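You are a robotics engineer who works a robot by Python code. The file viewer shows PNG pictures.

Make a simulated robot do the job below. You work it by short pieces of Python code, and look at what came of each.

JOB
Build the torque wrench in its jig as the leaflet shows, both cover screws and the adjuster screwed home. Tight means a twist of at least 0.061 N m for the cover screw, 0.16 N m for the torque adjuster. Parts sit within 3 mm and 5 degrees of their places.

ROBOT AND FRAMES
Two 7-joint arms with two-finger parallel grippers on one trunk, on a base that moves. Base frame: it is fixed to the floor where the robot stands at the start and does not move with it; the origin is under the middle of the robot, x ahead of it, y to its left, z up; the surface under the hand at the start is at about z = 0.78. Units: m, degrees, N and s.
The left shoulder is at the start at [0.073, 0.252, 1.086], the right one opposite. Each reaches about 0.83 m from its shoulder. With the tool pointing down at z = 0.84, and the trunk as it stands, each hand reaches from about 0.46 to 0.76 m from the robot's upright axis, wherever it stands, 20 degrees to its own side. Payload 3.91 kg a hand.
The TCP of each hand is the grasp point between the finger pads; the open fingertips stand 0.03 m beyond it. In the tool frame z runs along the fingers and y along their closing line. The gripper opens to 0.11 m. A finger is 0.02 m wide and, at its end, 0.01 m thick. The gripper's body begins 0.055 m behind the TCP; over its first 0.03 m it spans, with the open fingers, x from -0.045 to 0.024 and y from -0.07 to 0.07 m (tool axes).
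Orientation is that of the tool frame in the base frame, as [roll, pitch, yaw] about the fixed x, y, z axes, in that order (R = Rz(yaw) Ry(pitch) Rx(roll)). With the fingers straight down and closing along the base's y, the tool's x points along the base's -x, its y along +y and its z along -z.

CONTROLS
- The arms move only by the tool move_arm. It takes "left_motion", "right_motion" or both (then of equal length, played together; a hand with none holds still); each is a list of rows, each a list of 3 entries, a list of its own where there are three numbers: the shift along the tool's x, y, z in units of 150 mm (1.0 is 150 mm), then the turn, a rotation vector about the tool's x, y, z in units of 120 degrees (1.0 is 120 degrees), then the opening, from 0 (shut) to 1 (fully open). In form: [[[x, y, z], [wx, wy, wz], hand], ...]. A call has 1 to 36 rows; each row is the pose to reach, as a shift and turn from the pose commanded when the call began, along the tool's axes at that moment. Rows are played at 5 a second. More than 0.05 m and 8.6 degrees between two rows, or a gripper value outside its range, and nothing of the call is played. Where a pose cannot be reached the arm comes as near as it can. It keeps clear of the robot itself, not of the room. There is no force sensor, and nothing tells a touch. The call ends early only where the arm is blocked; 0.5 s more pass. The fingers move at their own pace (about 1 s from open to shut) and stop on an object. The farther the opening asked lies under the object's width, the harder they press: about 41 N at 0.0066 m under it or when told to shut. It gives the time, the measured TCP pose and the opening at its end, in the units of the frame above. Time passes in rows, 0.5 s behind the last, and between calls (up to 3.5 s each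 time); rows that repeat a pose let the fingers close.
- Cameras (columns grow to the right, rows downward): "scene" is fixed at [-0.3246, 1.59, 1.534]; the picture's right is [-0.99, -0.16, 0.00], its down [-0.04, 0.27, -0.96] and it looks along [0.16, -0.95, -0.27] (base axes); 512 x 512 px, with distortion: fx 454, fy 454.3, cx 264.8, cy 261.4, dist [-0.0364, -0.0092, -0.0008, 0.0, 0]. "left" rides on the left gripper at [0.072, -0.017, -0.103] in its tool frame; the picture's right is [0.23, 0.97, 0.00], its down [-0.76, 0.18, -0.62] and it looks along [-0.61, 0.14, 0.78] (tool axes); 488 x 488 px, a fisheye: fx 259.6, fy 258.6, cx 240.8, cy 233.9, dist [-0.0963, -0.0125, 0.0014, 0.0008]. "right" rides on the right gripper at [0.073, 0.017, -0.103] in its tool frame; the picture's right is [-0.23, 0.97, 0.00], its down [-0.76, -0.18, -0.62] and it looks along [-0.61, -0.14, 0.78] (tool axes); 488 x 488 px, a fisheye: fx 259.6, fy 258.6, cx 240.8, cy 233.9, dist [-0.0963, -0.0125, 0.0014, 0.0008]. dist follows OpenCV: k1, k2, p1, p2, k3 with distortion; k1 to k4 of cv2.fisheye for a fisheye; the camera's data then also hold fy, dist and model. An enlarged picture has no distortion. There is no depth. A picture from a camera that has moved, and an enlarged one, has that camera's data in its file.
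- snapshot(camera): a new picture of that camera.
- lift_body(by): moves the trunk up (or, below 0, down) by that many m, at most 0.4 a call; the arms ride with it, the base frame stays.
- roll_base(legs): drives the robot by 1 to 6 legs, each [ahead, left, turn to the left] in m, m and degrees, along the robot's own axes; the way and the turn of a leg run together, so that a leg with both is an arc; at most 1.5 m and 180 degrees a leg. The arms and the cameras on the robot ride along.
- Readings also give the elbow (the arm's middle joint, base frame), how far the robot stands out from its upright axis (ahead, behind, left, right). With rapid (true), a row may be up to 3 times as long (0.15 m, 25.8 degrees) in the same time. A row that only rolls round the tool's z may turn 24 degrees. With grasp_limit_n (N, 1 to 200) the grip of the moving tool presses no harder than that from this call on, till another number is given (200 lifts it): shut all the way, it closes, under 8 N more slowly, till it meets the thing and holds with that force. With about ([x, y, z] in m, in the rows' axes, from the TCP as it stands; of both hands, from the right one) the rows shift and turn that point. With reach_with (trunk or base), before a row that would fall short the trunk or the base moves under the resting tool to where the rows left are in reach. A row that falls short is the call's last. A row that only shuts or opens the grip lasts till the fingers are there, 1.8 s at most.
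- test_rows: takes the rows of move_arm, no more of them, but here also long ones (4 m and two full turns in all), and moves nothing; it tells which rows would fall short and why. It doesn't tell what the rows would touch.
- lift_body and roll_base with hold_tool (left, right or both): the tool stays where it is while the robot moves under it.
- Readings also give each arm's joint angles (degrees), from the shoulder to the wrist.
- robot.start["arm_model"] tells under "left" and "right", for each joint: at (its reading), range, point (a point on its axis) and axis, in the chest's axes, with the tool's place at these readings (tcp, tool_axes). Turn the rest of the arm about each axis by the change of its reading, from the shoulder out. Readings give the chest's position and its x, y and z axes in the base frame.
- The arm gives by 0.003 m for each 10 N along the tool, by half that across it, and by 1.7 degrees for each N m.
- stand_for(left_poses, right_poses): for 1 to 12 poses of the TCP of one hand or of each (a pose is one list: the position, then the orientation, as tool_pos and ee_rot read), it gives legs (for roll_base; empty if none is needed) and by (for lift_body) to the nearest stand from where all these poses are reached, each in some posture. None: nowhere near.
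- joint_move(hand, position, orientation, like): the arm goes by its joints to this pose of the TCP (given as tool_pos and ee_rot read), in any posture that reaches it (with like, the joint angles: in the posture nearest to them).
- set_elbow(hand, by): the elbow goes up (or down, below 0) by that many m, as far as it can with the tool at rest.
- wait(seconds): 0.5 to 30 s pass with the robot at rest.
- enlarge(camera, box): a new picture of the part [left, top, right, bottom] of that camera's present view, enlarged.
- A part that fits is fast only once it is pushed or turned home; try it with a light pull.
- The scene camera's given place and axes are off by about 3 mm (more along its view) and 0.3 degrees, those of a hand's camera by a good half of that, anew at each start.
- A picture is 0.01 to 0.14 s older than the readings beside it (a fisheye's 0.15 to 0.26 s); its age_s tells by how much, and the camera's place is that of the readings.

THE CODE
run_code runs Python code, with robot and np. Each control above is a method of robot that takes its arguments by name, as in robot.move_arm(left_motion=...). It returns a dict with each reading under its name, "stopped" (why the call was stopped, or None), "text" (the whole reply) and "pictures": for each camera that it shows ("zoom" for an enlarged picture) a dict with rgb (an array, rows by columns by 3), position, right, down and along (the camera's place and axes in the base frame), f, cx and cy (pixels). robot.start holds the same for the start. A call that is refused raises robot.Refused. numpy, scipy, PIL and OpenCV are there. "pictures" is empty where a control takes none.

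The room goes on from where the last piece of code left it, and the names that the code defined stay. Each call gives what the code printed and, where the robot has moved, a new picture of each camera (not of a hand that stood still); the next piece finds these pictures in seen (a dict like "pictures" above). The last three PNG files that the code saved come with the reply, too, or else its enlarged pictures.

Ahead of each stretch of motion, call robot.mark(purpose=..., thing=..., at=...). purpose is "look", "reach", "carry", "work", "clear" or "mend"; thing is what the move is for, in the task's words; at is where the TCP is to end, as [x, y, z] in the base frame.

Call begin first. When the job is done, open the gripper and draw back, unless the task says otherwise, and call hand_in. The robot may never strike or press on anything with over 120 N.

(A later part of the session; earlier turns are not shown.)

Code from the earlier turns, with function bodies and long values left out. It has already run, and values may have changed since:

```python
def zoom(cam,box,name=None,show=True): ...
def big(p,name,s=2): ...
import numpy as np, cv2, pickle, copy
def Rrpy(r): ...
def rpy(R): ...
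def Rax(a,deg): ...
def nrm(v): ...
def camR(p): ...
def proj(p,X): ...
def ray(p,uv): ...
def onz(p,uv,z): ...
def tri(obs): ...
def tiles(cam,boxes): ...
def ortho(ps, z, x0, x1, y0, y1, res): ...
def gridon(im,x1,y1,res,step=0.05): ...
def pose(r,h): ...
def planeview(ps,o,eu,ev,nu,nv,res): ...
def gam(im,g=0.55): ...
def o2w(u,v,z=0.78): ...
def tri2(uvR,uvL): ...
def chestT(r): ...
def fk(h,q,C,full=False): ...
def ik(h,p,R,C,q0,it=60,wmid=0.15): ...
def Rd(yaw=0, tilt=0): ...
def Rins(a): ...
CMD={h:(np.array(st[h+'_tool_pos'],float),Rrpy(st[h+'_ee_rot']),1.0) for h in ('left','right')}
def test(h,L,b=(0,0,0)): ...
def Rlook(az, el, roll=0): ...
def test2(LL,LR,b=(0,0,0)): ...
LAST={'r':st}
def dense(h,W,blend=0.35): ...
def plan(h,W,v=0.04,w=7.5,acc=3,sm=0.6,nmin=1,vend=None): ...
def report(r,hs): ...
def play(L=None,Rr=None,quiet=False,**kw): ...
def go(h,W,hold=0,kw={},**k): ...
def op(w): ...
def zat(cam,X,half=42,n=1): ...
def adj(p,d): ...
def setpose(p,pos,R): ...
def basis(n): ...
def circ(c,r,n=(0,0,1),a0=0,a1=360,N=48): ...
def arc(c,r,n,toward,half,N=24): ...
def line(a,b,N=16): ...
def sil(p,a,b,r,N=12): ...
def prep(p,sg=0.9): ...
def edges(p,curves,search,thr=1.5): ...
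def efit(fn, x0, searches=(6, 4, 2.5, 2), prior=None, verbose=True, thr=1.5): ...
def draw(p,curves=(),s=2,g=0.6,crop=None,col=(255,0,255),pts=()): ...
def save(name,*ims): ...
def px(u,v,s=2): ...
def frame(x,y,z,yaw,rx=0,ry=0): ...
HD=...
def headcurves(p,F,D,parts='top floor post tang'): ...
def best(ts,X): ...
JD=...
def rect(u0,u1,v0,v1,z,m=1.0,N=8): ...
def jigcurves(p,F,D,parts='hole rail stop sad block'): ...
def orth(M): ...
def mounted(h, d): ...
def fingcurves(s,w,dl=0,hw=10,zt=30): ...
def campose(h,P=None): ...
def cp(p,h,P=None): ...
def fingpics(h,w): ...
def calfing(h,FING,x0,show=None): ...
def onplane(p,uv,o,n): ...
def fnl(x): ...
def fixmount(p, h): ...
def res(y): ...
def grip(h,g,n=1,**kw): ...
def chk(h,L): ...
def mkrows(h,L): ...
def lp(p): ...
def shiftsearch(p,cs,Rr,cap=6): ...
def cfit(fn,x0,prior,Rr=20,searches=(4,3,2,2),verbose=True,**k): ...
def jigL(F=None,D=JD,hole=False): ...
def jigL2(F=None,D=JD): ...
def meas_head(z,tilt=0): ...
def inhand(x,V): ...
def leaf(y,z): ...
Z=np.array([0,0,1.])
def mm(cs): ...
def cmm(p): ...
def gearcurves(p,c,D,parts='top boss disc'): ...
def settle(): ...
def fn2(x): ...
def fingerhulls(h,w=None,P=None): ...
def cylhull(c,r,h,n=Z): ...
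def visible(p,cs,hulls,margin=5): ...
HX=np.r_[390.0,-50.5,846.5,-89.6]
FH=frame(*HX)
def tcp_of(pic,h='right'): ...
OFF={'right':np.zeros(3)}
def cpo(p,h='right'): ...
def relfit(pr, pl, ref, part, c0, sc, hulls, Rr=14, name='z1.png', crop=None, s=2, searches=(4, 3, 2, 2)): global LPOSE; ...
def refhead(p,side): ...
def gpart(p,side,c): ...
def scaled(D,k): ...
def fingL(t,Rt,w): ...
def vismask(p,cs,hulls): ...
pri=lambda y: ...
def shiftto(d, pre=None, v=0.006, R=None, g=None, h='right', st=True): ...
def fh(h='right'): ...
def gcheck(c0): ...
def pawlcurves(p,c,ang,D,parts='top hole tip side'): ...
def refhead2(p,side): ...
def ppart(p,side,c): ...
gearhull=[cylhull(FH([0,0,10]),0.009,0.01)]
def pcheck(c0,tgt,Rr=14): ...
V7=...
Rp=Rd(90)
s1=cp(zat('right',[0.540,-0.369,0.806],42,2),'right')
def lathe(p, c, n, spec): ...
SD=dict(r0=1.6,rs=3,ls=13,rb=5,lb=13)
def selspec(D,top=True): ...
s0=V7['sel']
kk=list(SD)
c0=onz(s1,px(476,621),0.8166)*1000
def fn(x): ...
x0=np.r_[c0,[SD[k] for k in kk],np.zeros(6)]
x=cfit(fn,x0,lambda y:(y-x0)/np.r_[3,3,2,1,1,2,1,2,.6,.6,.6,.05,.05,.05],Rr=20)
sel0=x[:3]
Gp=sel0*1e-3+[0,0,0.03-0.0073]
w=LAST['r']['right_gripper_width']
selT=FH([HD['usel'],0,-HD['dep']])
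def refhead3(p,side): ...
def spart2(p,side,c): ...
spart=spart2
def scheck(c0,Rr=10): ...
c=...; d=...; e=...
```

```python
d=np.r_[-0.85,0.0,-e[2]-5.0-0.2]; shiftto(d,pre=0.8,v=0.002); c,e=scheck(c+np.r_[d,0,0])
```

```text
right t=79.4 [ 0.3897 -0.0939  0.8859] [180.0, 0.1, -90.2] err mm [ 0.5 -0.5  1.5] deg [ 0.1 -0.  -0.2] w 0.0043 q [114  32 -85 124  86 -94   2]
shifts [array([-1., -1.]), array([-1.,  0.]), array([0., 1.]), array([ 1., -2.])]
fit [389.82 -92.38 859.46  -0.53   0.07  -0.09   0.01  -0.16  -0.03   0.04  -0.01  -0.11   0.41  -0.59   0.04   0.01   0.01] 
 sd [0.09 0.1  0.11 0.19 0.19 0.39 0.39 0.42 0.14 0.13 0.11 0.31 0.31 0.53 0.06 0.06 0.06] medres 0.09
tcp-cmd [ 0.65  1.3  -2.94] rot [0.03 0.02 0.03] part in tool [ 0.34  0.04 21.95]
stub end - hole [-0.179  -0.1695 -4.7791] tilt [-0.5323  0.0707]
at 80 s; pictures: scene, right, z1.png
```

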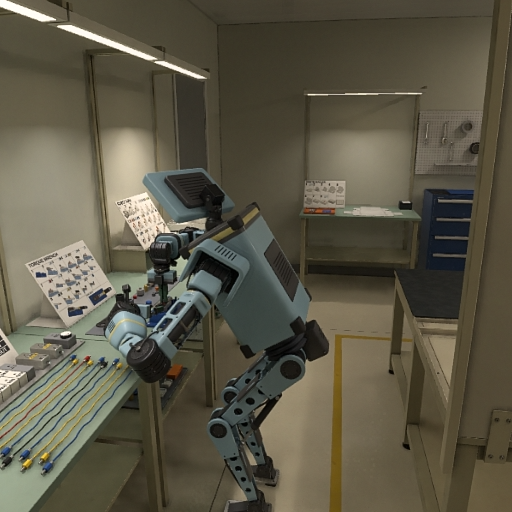

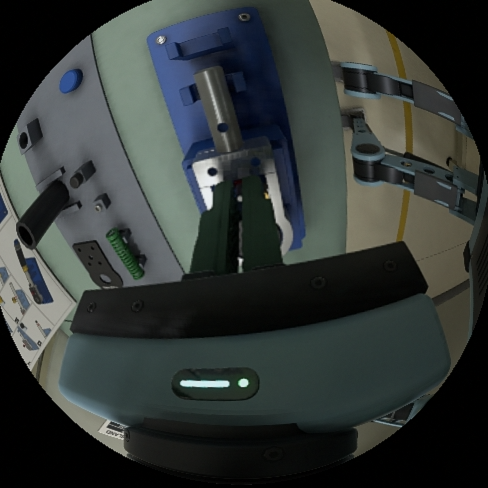

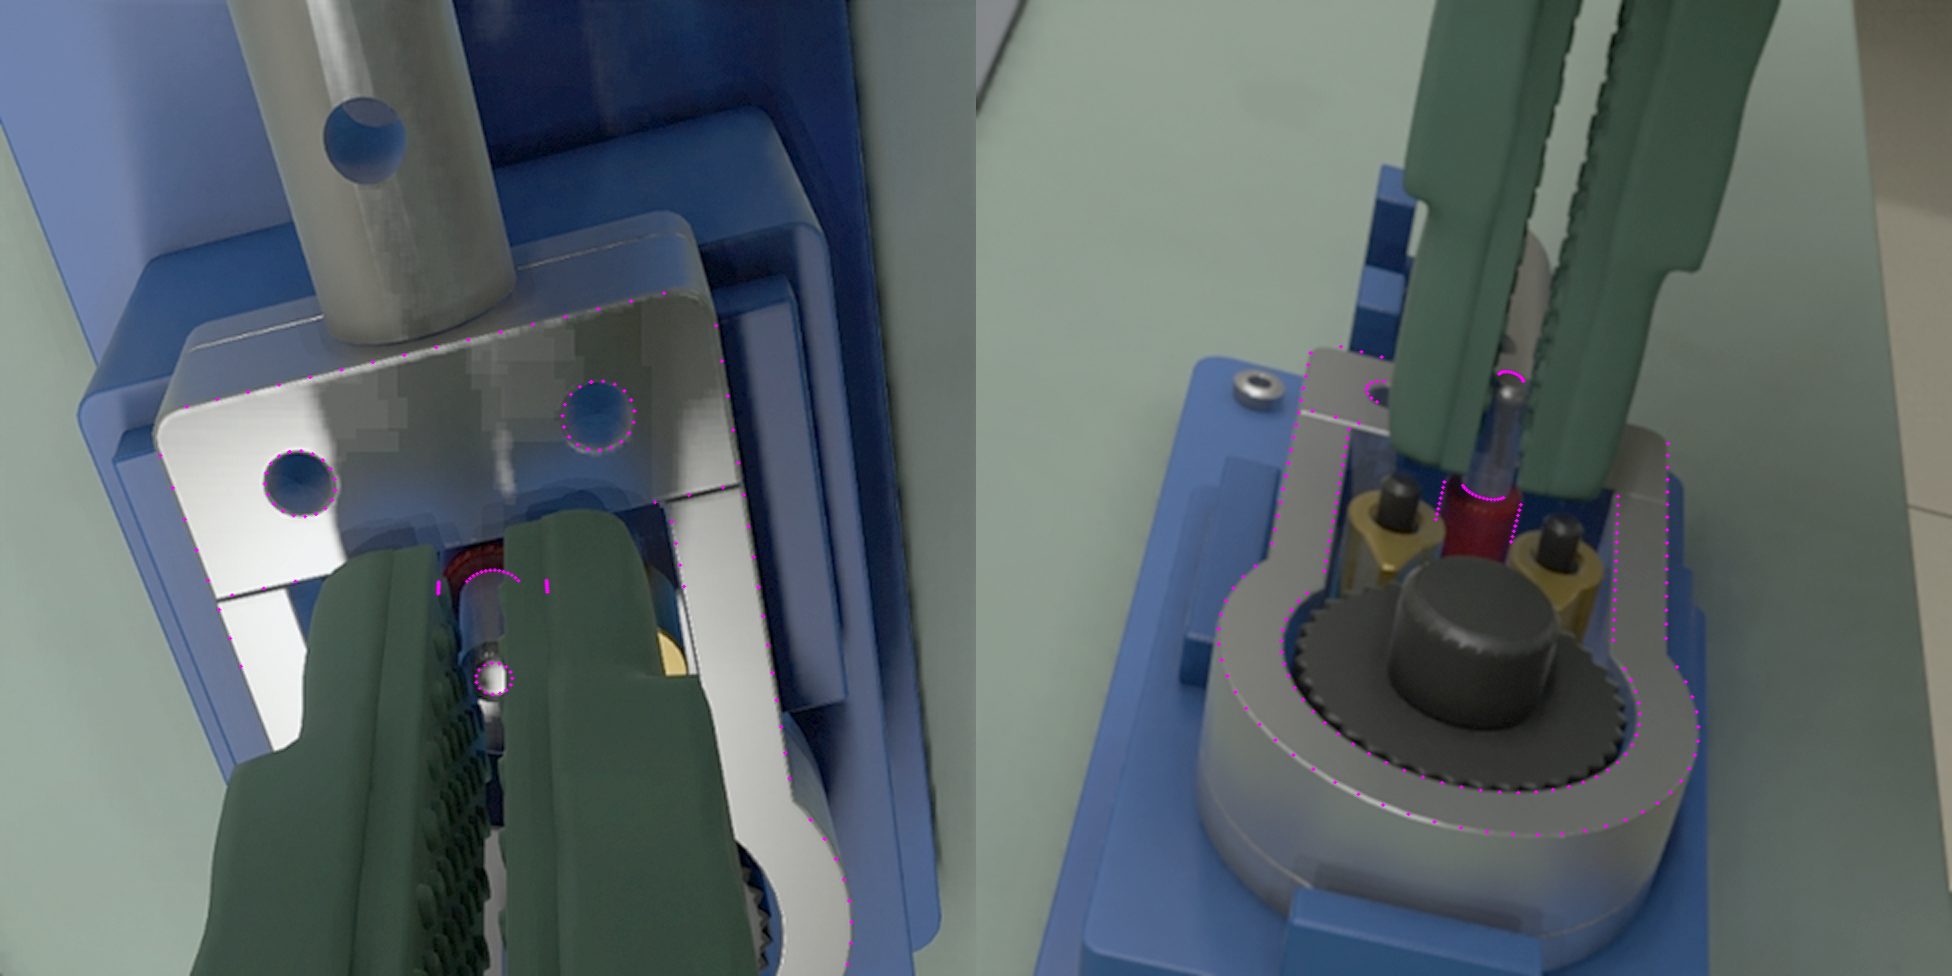

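```python
p,R,_=CMD['right']
Hp=np.array([0.611,-0.002,0.848]); Rp=Rd(87)
W=[(p+[0,0,0.03],R,op(0.012),0.02),(np.array([0.52,-0.03,0.91]),Rd(88),op(0.05)),(Hp+[-0.003,0,0.025],Rp,op(0.064)),(Hp,Rp,op(0.064),0.012)]
t=chk('right',plan('right',W)); print(t)
robot.mark(purpose='clear',thing='selector cam',at=(p+[0,0,0.03]).tolist())
grip('right',op(0.012))
if 'every row' in t:
    robot.mark(purpose='reach',thing='cover plate',at=Hp.tolist())
    go('right',W); settle()
    cv1=cp(zat('right',[0.612,0.005,0.788],72,3),'right'); prep(cv1)
    V9={k:cp(zat('right',X,42,2),'right') for k,X in dict(spring=[0.54,-0.015,0.80],screwB=[0.54,-0.083,0.80],pin=[0.54,-0.124,0.81],grip=[0.601,-0.114,0.84],collar=[0.532,0.075,0.80],spacer=[0.572,0.081,0.79]).items()}
    save('z1.png',draw(cv1),draw(zat('left',[0.39,-0.075,0.845],30,3)))
```

```text
every row is in reach
right t=80.5 [ 0.3904 -0.0933  0.8845] [180.0, 0.1, -90.2] err mm [1.2 0.1 0.1] deg [ 0.1 -0.  -0.2] w 0.0115 q [114  32 -85 124  86 -94   2]
right t=83.4 [ 0.6095 -0.0024  0.8472] [-179.9, 0.2, -92.8] err mm [-1.5 -0.4 -0.8] deg [ 0.19 -0.11  0.2 ] w 0.0645 q [114   2 -87  56  83 -88 -33]
at 84 s; pictures: scene, right, z1.png
```

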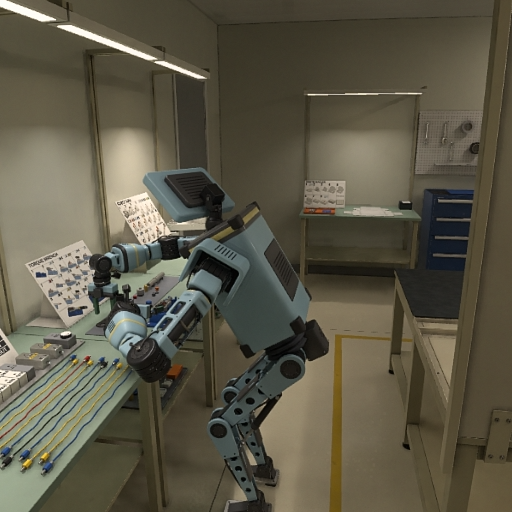

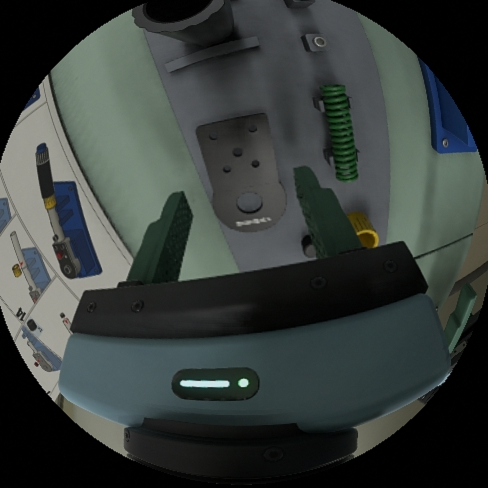

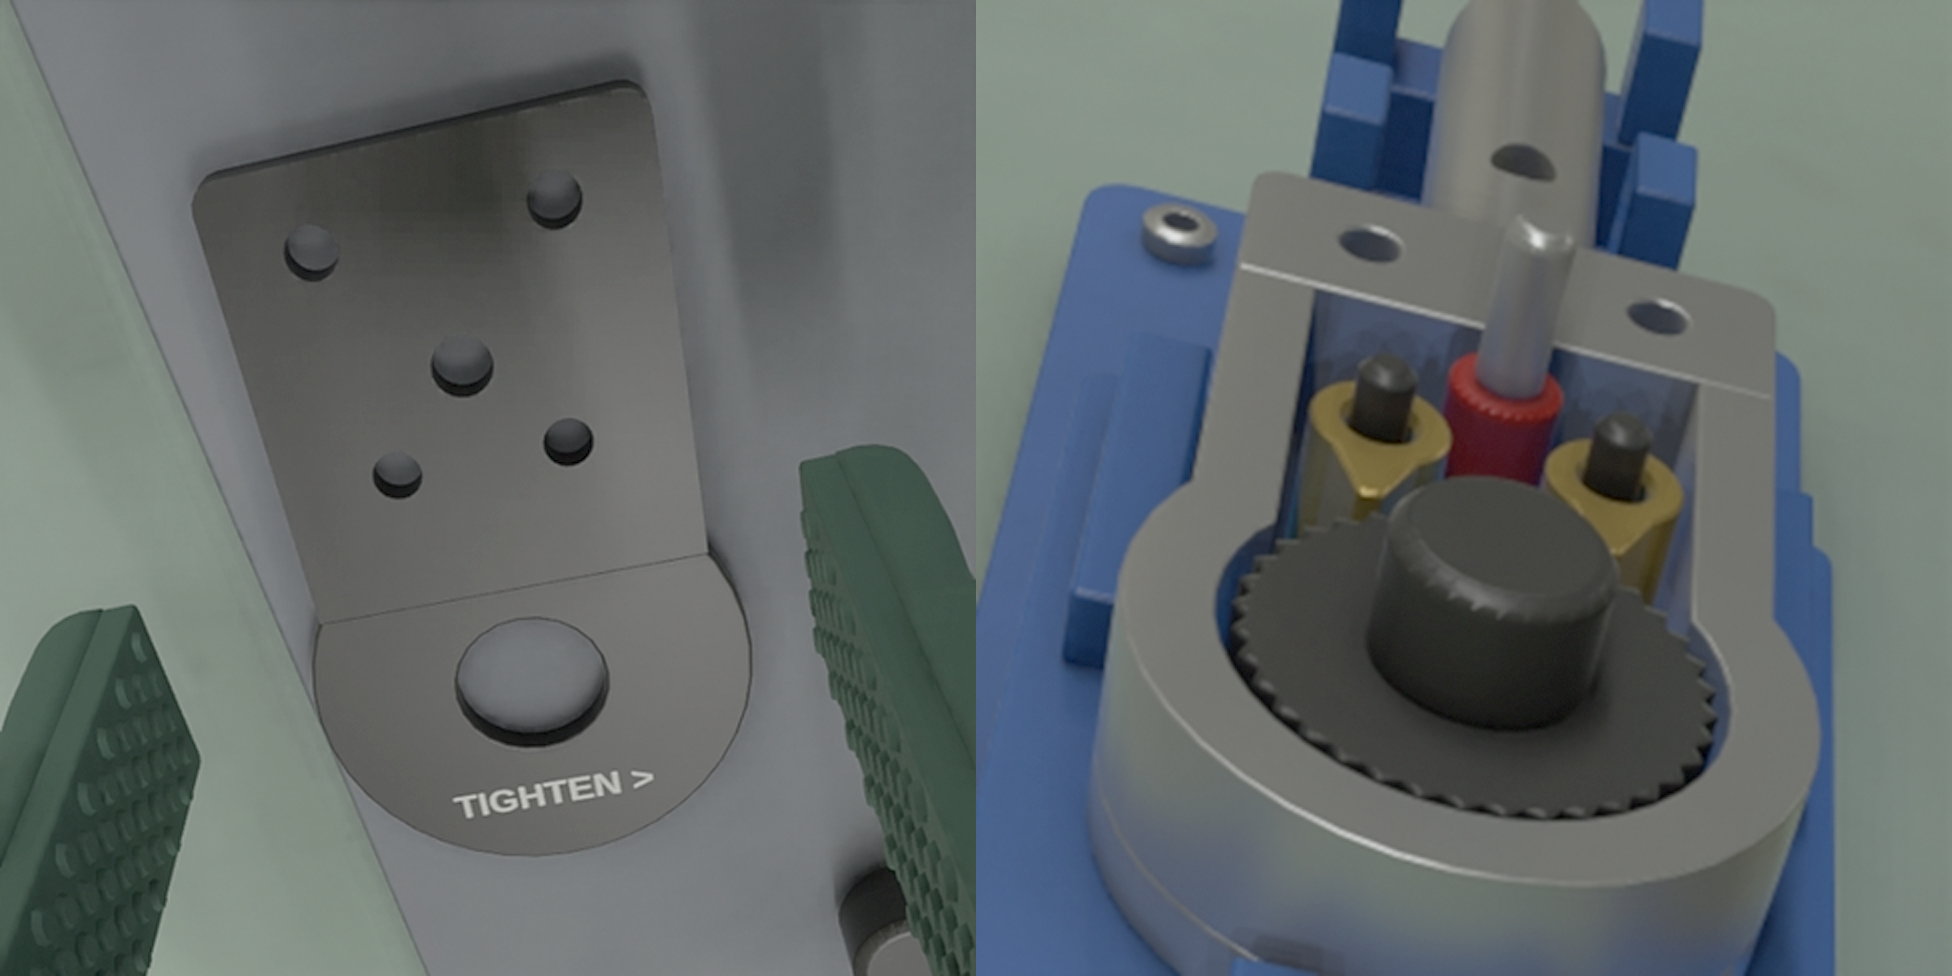

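```python
CD=dict(rg=9.6,rs=3.0,rp=2.85,rsel=3.5,Ro=27.7,hw=23.7,u2=65.6,th=3.0)
def covercurves(p,F,D,parts='holes rim thick'):
    cs=[]; o=F([0,0,0]); Rm=np.array([F(e*1000)-o for e in np.eye(3)]).T; cam=(p['position']-o)@Rm*1000
    hol=[([0,0,0],D['rg'],36),([HD['usel'],0,0],D['rsel'],20)]+[([HD['us'],s*HD['vs'],0],D['rs'],20) for s in (1,-1)]+[([HD['up'],s*HD['vp'],0],D['rp'],20) for s in (1,-1)]
    if 'holes' in parts: cs+=[circ(c,r,N=n) for c,r,n in hol]
    if 'rim' in parts: cs+=[arc([0,0,0],D['Ro'],Z,[-1,0,0],115,40),line([D['u2'],-20,0],[D['u2'],20,0])]+[line([17,s*D['hw'],0],[62,s*D['hw'],0]) for s in (1,-1)]
    if 'thick' in parts: cs+=[arc(np.array(c)-Z*D['th'],r,Z,np.array(c)-cam,50,10) for c,r,n in hol]
    return [F(c) for c in cs]
kk=list(CD); h0=onz(cv1,px(532,681),0.787)*1000; h1=onz(cv1,px(462,365),0.787)*1000; ang=np.degrees(np.arctan2(*(h1-h0)[1::-1])); print(h0,h1,ang)
def fn(x): return [(cv1,covercurves(cv1,frame(*x[:4]),dict(zip(kk,x[4:]))))]
x0=np.r_[h0,ang,[CD[k] for k in kk]]
x=cfit(fn,x0,lambda y:(y-x0)/np.r_[3,3,3,3,np.ones(8)],Rr=8); CD.update(zip(kk,x[4:])); cov0=x[:4]
save('z1.png',draw(*fn(x)[0],s=3))
```

```text
[611.8333  25.0607 787.    ] [608.7941 -16.4547 787.    ] -94.18692714785729
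shifts [array([-1.,  1.])]
fit [611.92  25.12 787.55 -94.29   9.81   2.87   2.94   3.43  27.98  24.01  65.83   3.81] 
 sd [0.06 0.13 0.26 0.06 0.06 0.05 0.07 0.06 0.09 0.06 0.1  0.16] medres 0.06
at 84 s; pictures: z1.png
```

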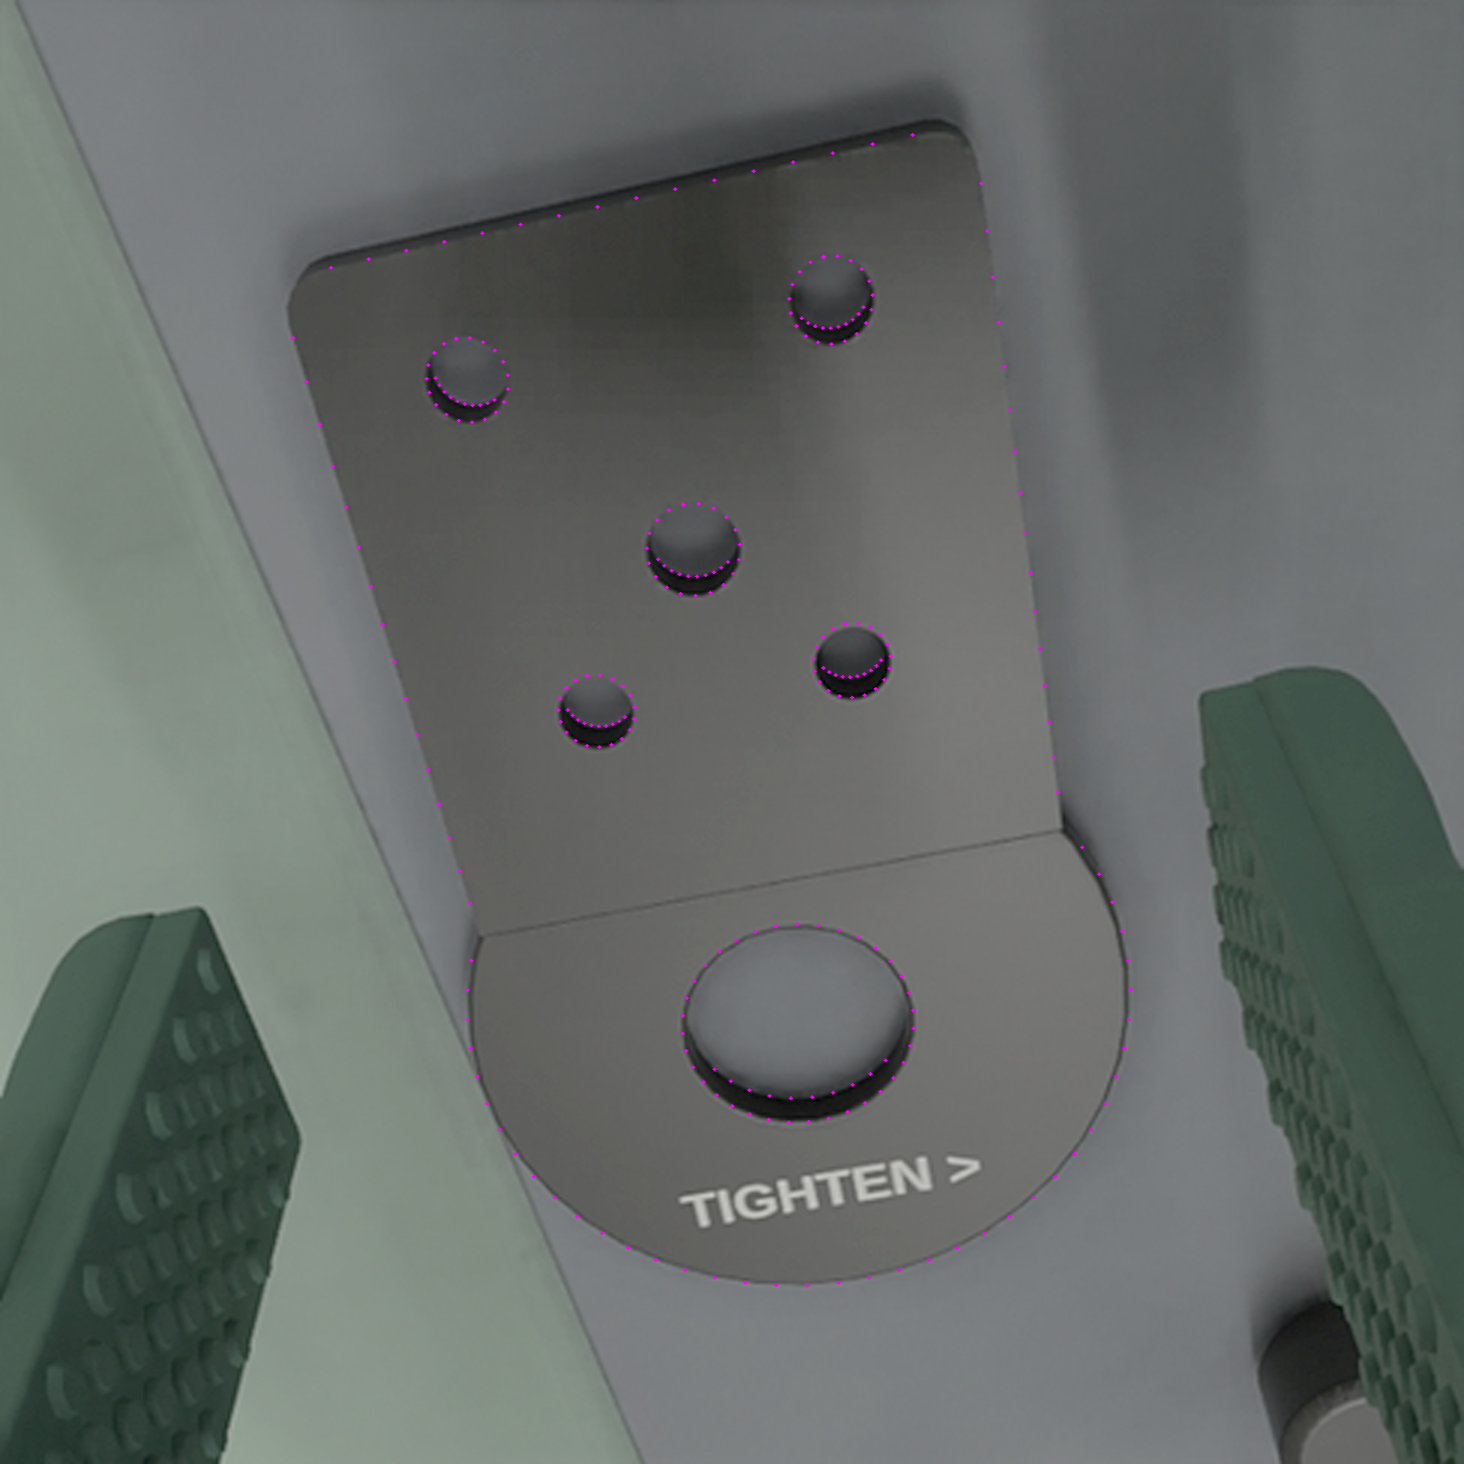

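```python
Gp=frame(*cov0)([28,0,-3.3])+[0,0,0.03]; Rp=Rd(cov0[3]+180)
robot.mark(purpose='reach',thing='cover plate',at=Gp.tolist())
go('right',[(Gp+[0,0,0.012],Rp,op(0.058),0.012),(Gp,Rp,op(0.058),0.006)]); settle()
cv2_=cp(zat('right',frame(*cov0)([25,0,0]),84,2),'right'); prep(cv2_)
def fn(x): return [(cv2_,covercurves(cv2_,frame(*x[:4]),CD,'holes rim'))]
x=cfit(fn,cov0,lambda y:(y-cov0)/2,Rr=12); print(x-cov0)
save('z1.png',draw(*fn(x)[0]))
```

```text
right t=85.9 [ 0.6102 -0.0028  0.8139] [-179.9, 0.1, -94.2] err mm [ 0.4 -0.  -0.3] deg [ 0.09 -0.11  0.09] w 0.0582 q [111   1 -88  54  81 -86 -33]
shifts [array([ 4., -3.])]
fit [610.86  24.91 787.1  -94.16] 
 sd [0.05 0.06 0.12 0.07] medres 0.11
[-1.0643 -0.2109 -0.4446  0.1277]
at 86 s; pictures: scene, right, z1.png
```

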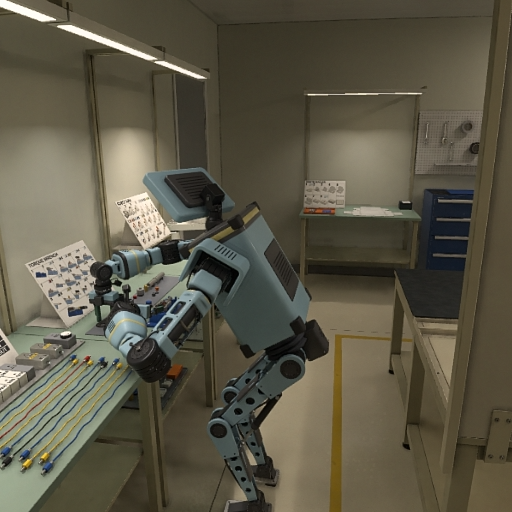

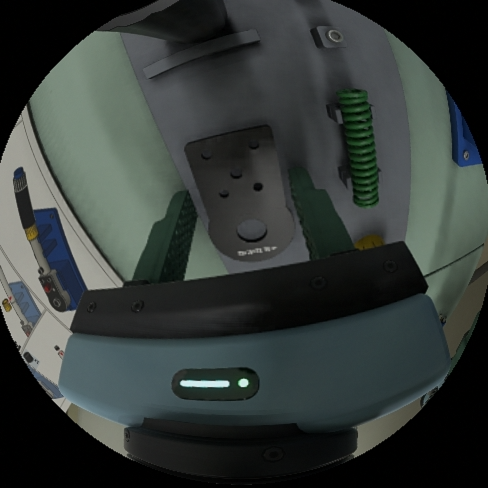

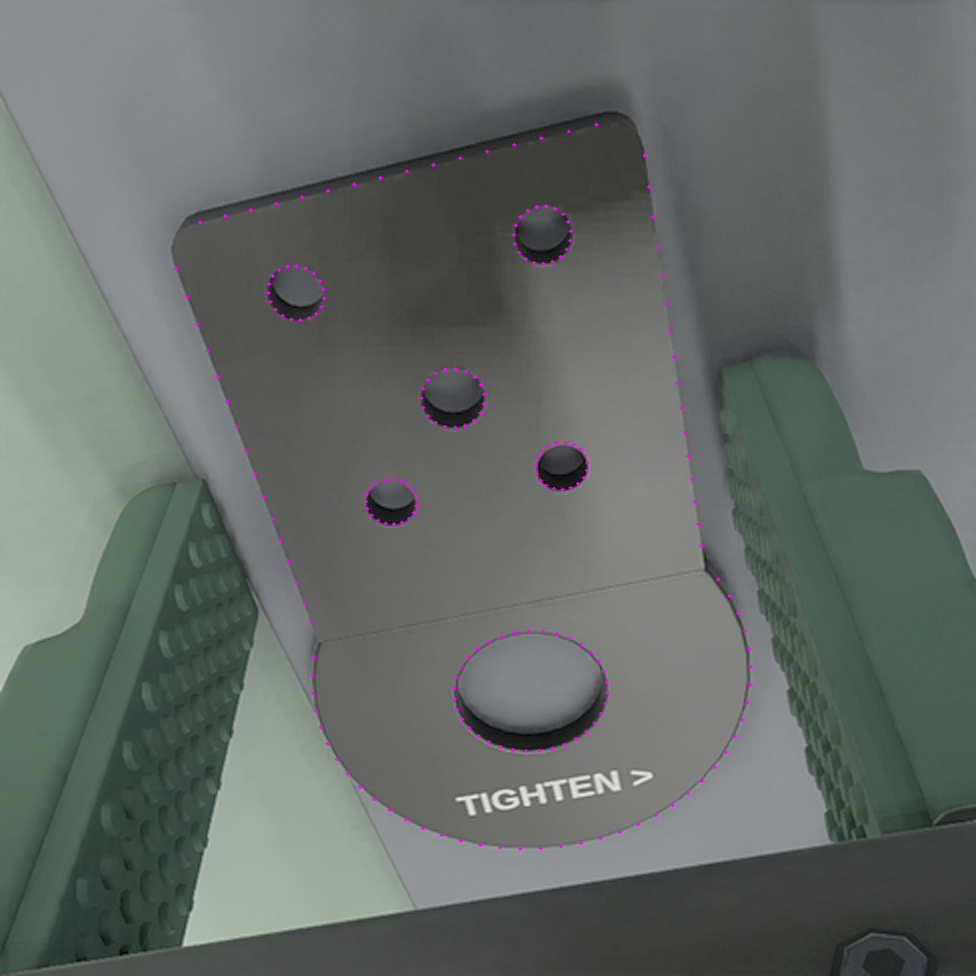

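```python
Gp=Gp+[-0.0005,0,-0.0008]
play(None,[(Gp,Rp,op(0.054)),(Gp,Rp,op(0.052))],quiet=True)
grip('right',0,grasp_limit_n=30)
w=LAST['r']['right_gripper_width']
OFF['right']=np.array([0.2,1.3,-2.9])*1e-3
def cpart(p,side,c):
    F=frame(*c); cs=covercurves(p,F,CD,'holes rim')
    return [cs[i][a:b] for i,a,b in CM[side]]
def coverhull(c):
    F=frame(*c); return [F(np.r_[circ([0,0,0],28,N=17),circ([0,0,-4],28,N=17)]),F([[u,v,z] for u in (14,66) for v in (-24,24) for z in (0,-4)])]
def refcov(p,side):
    cs=headcurves(p,FH,HD,'tang')+jigcurves(p,FJ2,JD,'sad') if side=='right' else jigL2(FJ2)[:2]
    return cs
if 0.044<w<0.049:
    Hh=FH([28,0,17+0.6])+[0,0,0.03]-OFF['right']; Rq=Rd(90.3)
    robot.mark(purpose='carry',thing='cover plate',at=Hh.tolist())
    go('right',[(Gp+[0,0,0.03],Rp,0,0.015),(np.array([0.52,-0.03,0.905]),Rd(88),0),(Hh+[0.004,0,0.025],Rq,0),(Hh,Rq,0,0.012)]); settle()
    pr=zat('right',[0.39,-0.085,0.865],90,2); pr2=zat('right',[0.39,-0.145,0.84],50,2); pl=zat('left',[0.39,-0.065,0.855],46,3)
    save('z1.png',draw(pr),draw(pl))
```

```text
right t=88.7 [ 0.6092 -0.0032  0.8145] [180.0, 0.1, -94.2] err mm [-0.1 -0.4  1.1] deg [ 0.1  -0.01  0.09] w 0.0477 q [111   1 -88  54  81 -86 -33]
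right t=91.9 [ 0.3914 -0.0799  0.8968] [179.9, 0.1, -89.6] err mm [ 1.4 -0.1 -0.2] deg [0.1 0.1 0.1] w 0.0477 q [115  29 -84 122  88 -95   3]
at 92 s; pictures: scene, right, z1.png
```

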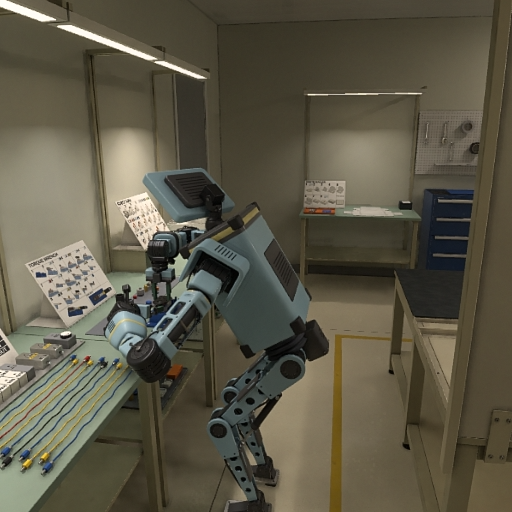

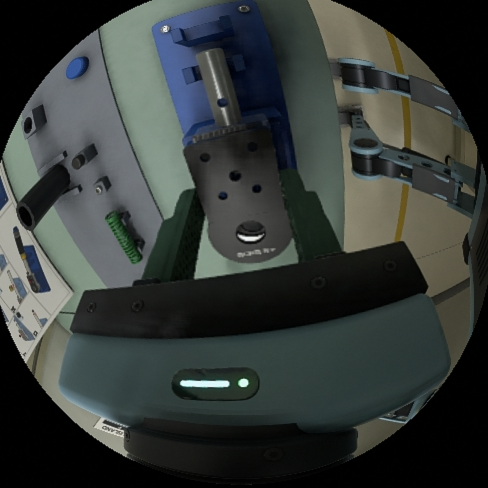

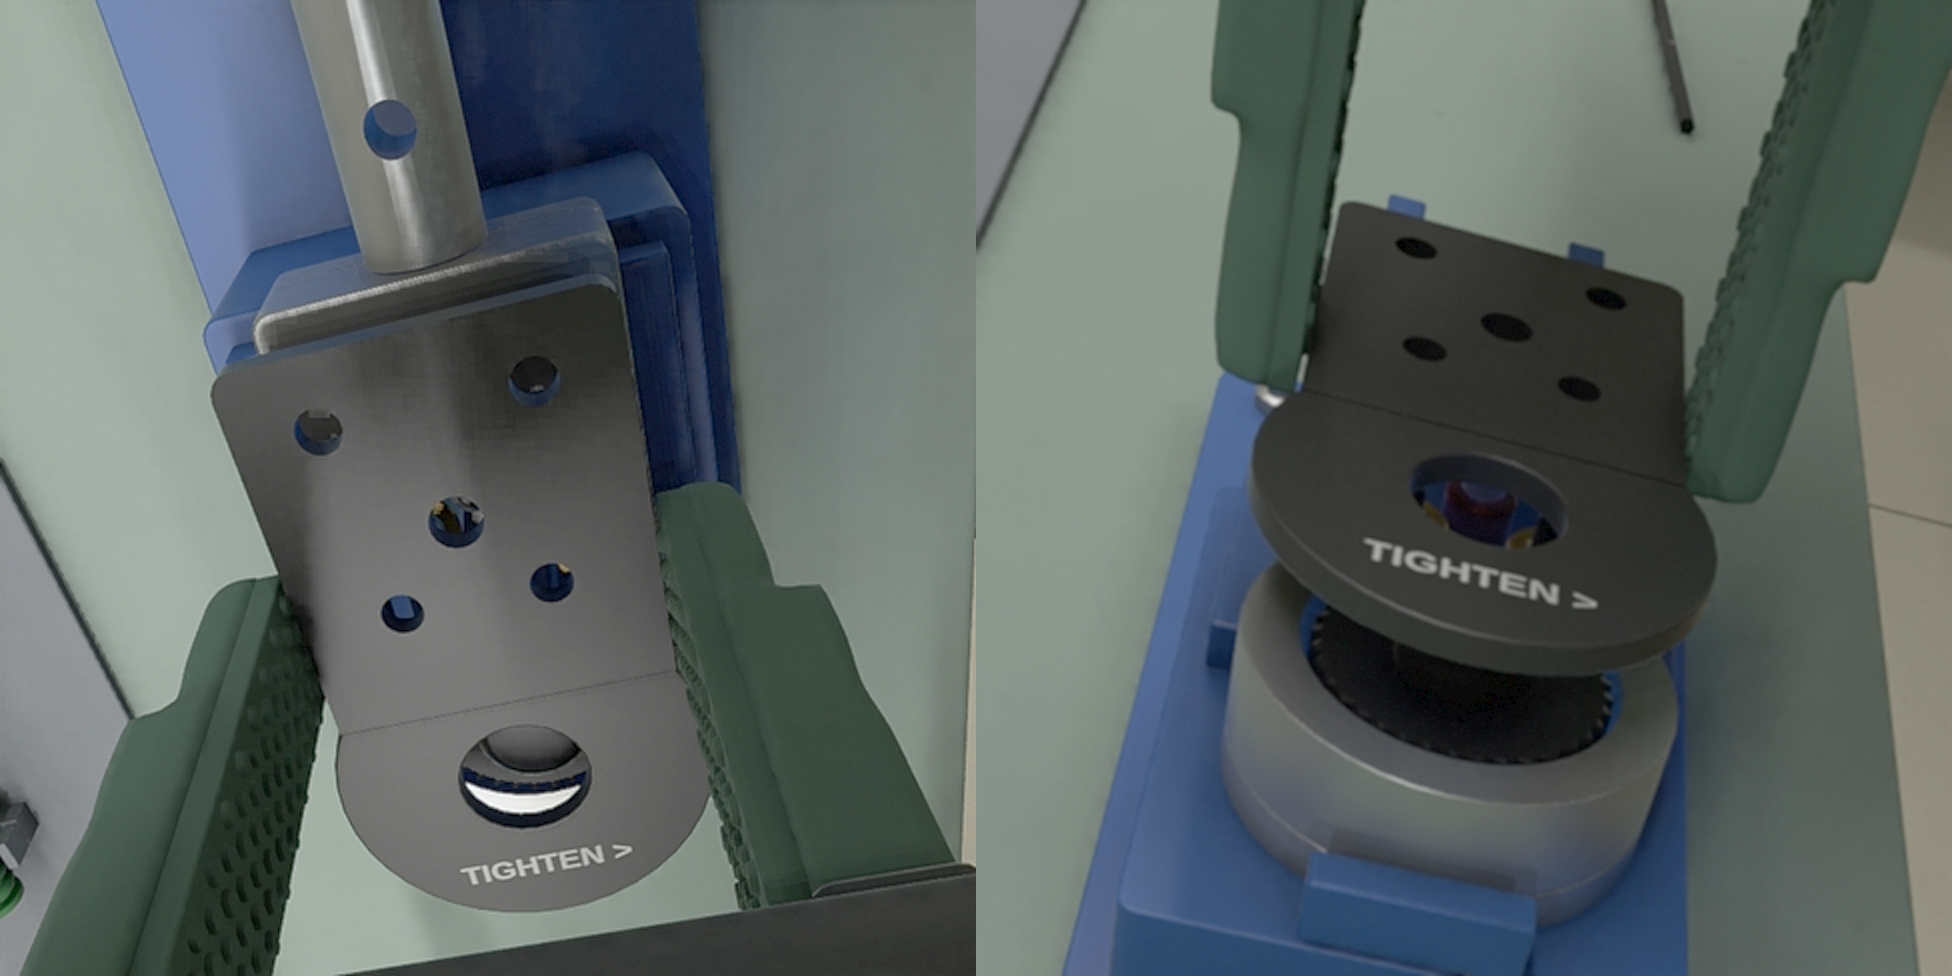

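```python
def refcov(p,side):
    if side=='right': return headcurves(p,FH,HD,'tang')+[FH(line([HD['u2'],-20,0],[HD['u2'],20,0])),FH(line([HD['u2']+0.3,11,-14],[HD['u2']+0.3,20,-14],8)),FH(line([HD['u2']+0.3,-11,-14],[HD['u2']+0.3,-20,-14],8))]
    return [FH(arc([0,0,0],HD['Ro'],Z,[-1,0,0],100,40)),FH(arc([0,0,0],HD['Ri'],Z,[-1,0,0],100,40))]+[FH(c) for c in sil({'position':Rax(Z,-HX[3])@(p['position']*1000-HX[:3])},[0,0,-2],[0,0,-17],28,10)]
def ccheck(c0,Rr=10):
    global CM
    X=frame(*c0)([30,0,0])
    pr=zat('right',X+[0,-0.005,0],90,2); pr2=zat('right',[0.39,-0.14,0.84],50,2); pl=zat('left',X+[0,0.016,-0.008],46,3)
    CM={s:vismask(q,covercurves(q,frame(*c0),CD,'holes rim'),hl) for s,q,hl in (('right',cpo(pr),fh()),('left',lp(pl),[]))}
    c=relfit([pr,pr2],pl,refcov,cpart,c0,[2,2,2,1,1,1],fh()+coverhull(c0),Rr=Rr)
    F=frame(*c); print('cover - head: at gear',(F([0,0,-4])-FH([0,0,0]))*1000,'at cam',(F([41.75,0,-4])-FH([41.75,0,0]))*1000,'yaw',c[3]-HX[3],'tilt',c[4:]); return c
c=ccheck(np.r_[HX[:2],HX[2]+21,-89.7,0,0])
```

```text
shifts [array([6., 1.]), array([1., 2.]), array([8., 0.]), array([1., 0.]), array([-6.,  1.])]
fit [391.51 -50.2  867.31 -89.54   0.03  -0.19  -1.61  -0.39  -0.39  -0.13   0.02  -0.    -0.26   0.58  -1.77   0.     0.02   0.02] 
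 sd [0.11 0.09 0.11 0.1  0.1  0.19 0.36 0.4  0.18 0.12 0.12 0.08 0.3  0.3  0.51 0.06 0.06 0.06] medres 0.15
tcp-cmd [ 1.66  0.65 -2.66] rot [ 0.13 -0.01  0.01] part in tool [-28.88  -0.01  27.1 ]
cover - head: at gear [ 1.5194  0.3013 16.809 ] at cam [ 1.5609  0.3016 16.7865] yaw 0.05695543113675683 tilt [ 0.0324 -0.1892]
at 92 s; pictures: z1.png
```

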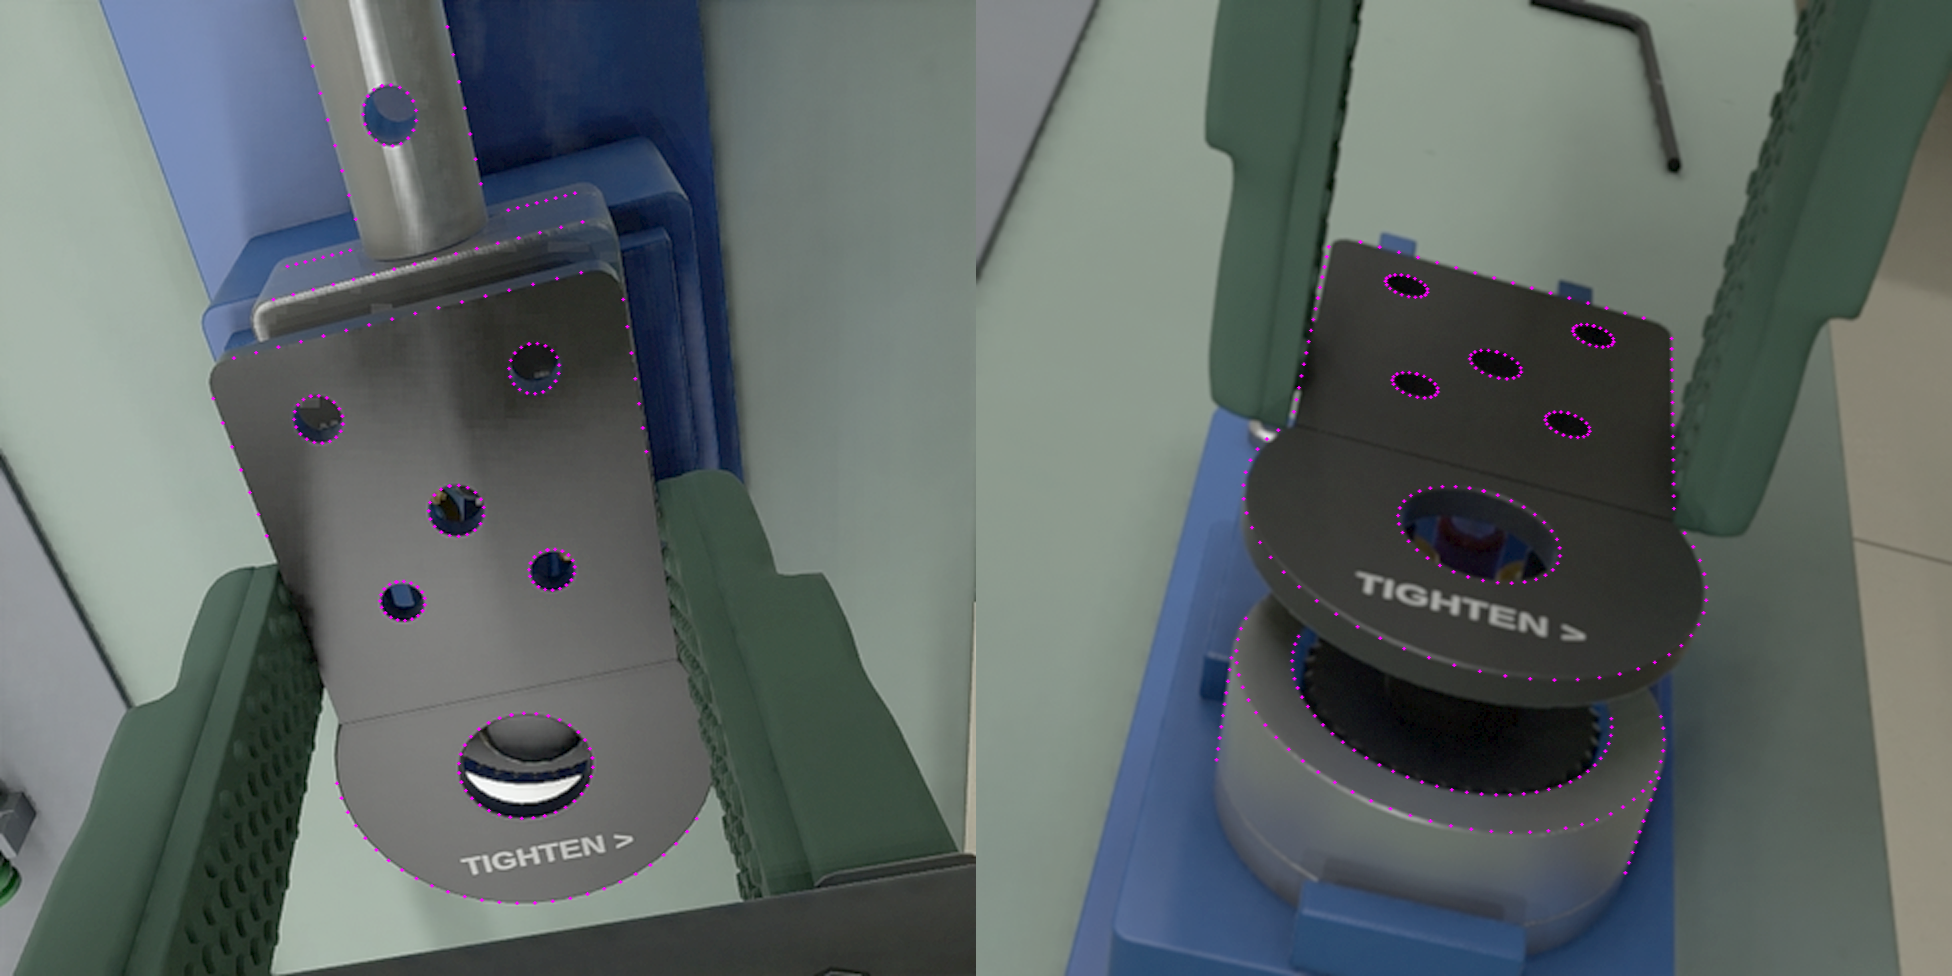

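```python
robot.mark(purpose='carry',thing='cover plate',at=(CMD['right'][0]+[-0.0014,-0.0003,-0.017]).tolist())
d=np.array([-1.35,-0.35,-3.0]); shiftto(d,v=0.003); c=ccheck(c+np.r_[d,0,0,0])
```

```text
right t=93.3 [ 0.3883 -0.0814  0.8931] [180.0, 0.1, -89.6] err mm [-0.3 -1.3 -0.9] deg [0.1 0.  0.1] w 0.0477 q [115  29 -85 123  87 -95   3]
shifts [array([-5.,  1.]), array([0., 0.]), array([-6.,  0.]), array([ 1., -1.]), array([3., 4.])]
fit [389.26 -50.48 863.79 -89.58   0.06  -0.21   0.76  -0.72   0.23  -0.14   0.05   0.07  -0.17   0.82  -1.94  -0.     0.02   0.02] 
 sd [0.12 0.08 0.11 0.11 0.11 0.2  0.36 0.4  0.18 0.12 0.13 0.09 0.3  0.31 0.56 0.06 0.06 0.06] medres 0.14
tcp-cmd [ 0.77  0.69 -3.11] rot [ 0.15  0.05 -0.02] part in tool [-28.91  -0.    27.18]
cover - head: at gear [-0.7273  0.0261 13.2932] at cam [-0.715   0.0262 13.2539] yaw 0.016846764219238253 tilt [ 0.0555 -0.2123]
at 94 s; pictures: scene, right, z1.png
```

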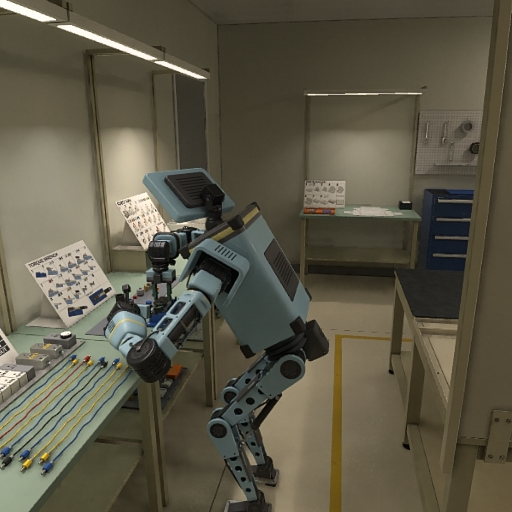

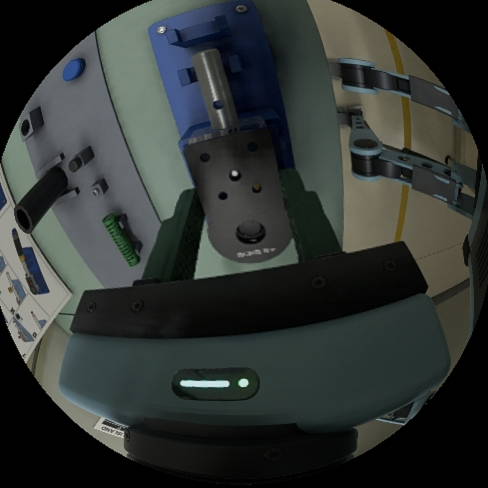

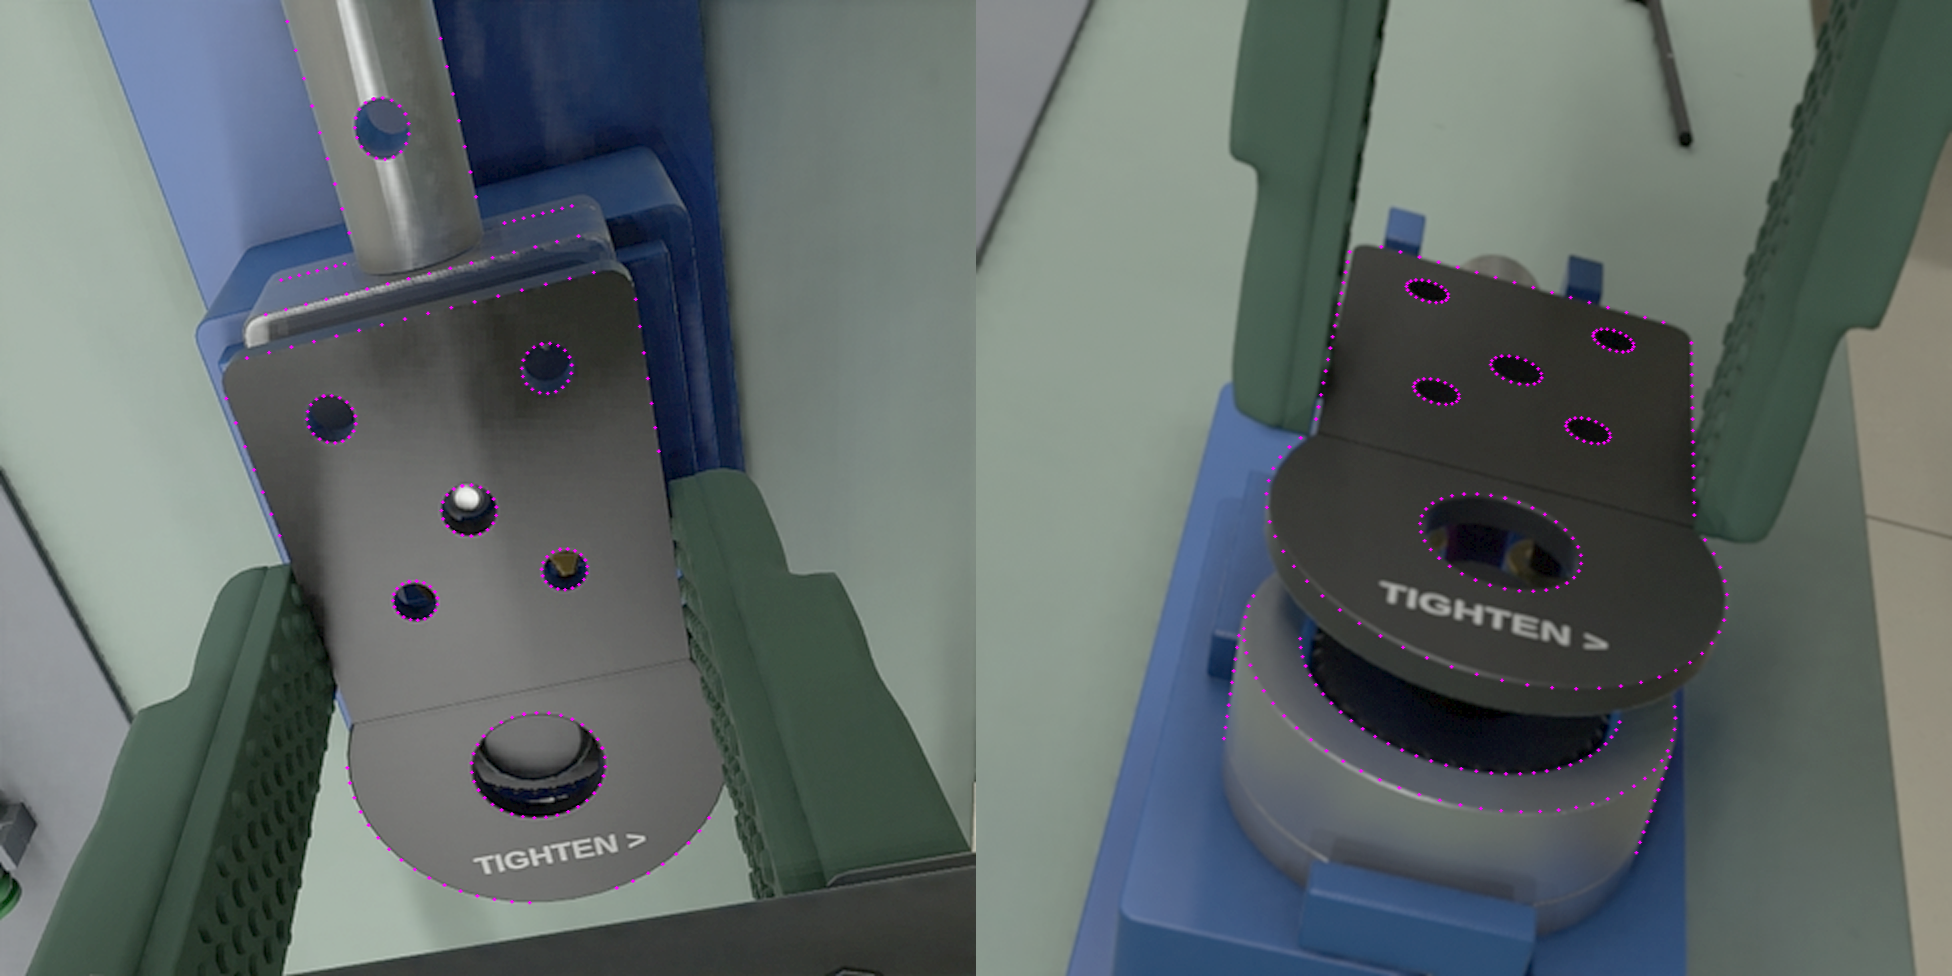

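```python
d=np.array([0.65,0.0,-7.6]); shiftto(d,pre=0.8,v=0.0025); c=ccheck(c+np.r_[d,0,0,0])
```

```text
right t=95.1 [ 0.39   -0.0792  0.8867] [179.9, 0.1, -89.6] err mm [0.7 0.9 0.3] deg [0.1 0.1 0.1] w 0.0477 q [114  29 -85 123  86 -94   3]
shifts [array([-5., -8.]), array([1., 0.]), array([ -7., -10.]), array([ 1., -2.]), array([3., 2.])]
fit [389.21 -48.61 857.04 -89.56   0.18  -0.15   0.91   0.77   0.57  -0.39   0.08   0.07  -0.25   0.87  -2.12  -0.02   0.03   0.03] 
 sd [0.12 0.09 0.12 0.11 0.12 0.2  0.37 0.55 0.21 0.17 0.13 0.09 0.31 0.33 0.59 0.07 0.06 0.07] medres 0.18
tcp-cmd [ 0.08  2.54 -2.56] rot [ 0.4   0.01 -0.  ] part in tool [-28.81   0.    27.  ]
cover - head: at gear [-0.7751  1.9051  6.5404] at cam [-0.7469  1.9055  6.41  ] yaw 0.0384433179925594 tilt [ 0.1801 -0.1451]
at 96 s; pictures: scene, right, z1.png
```

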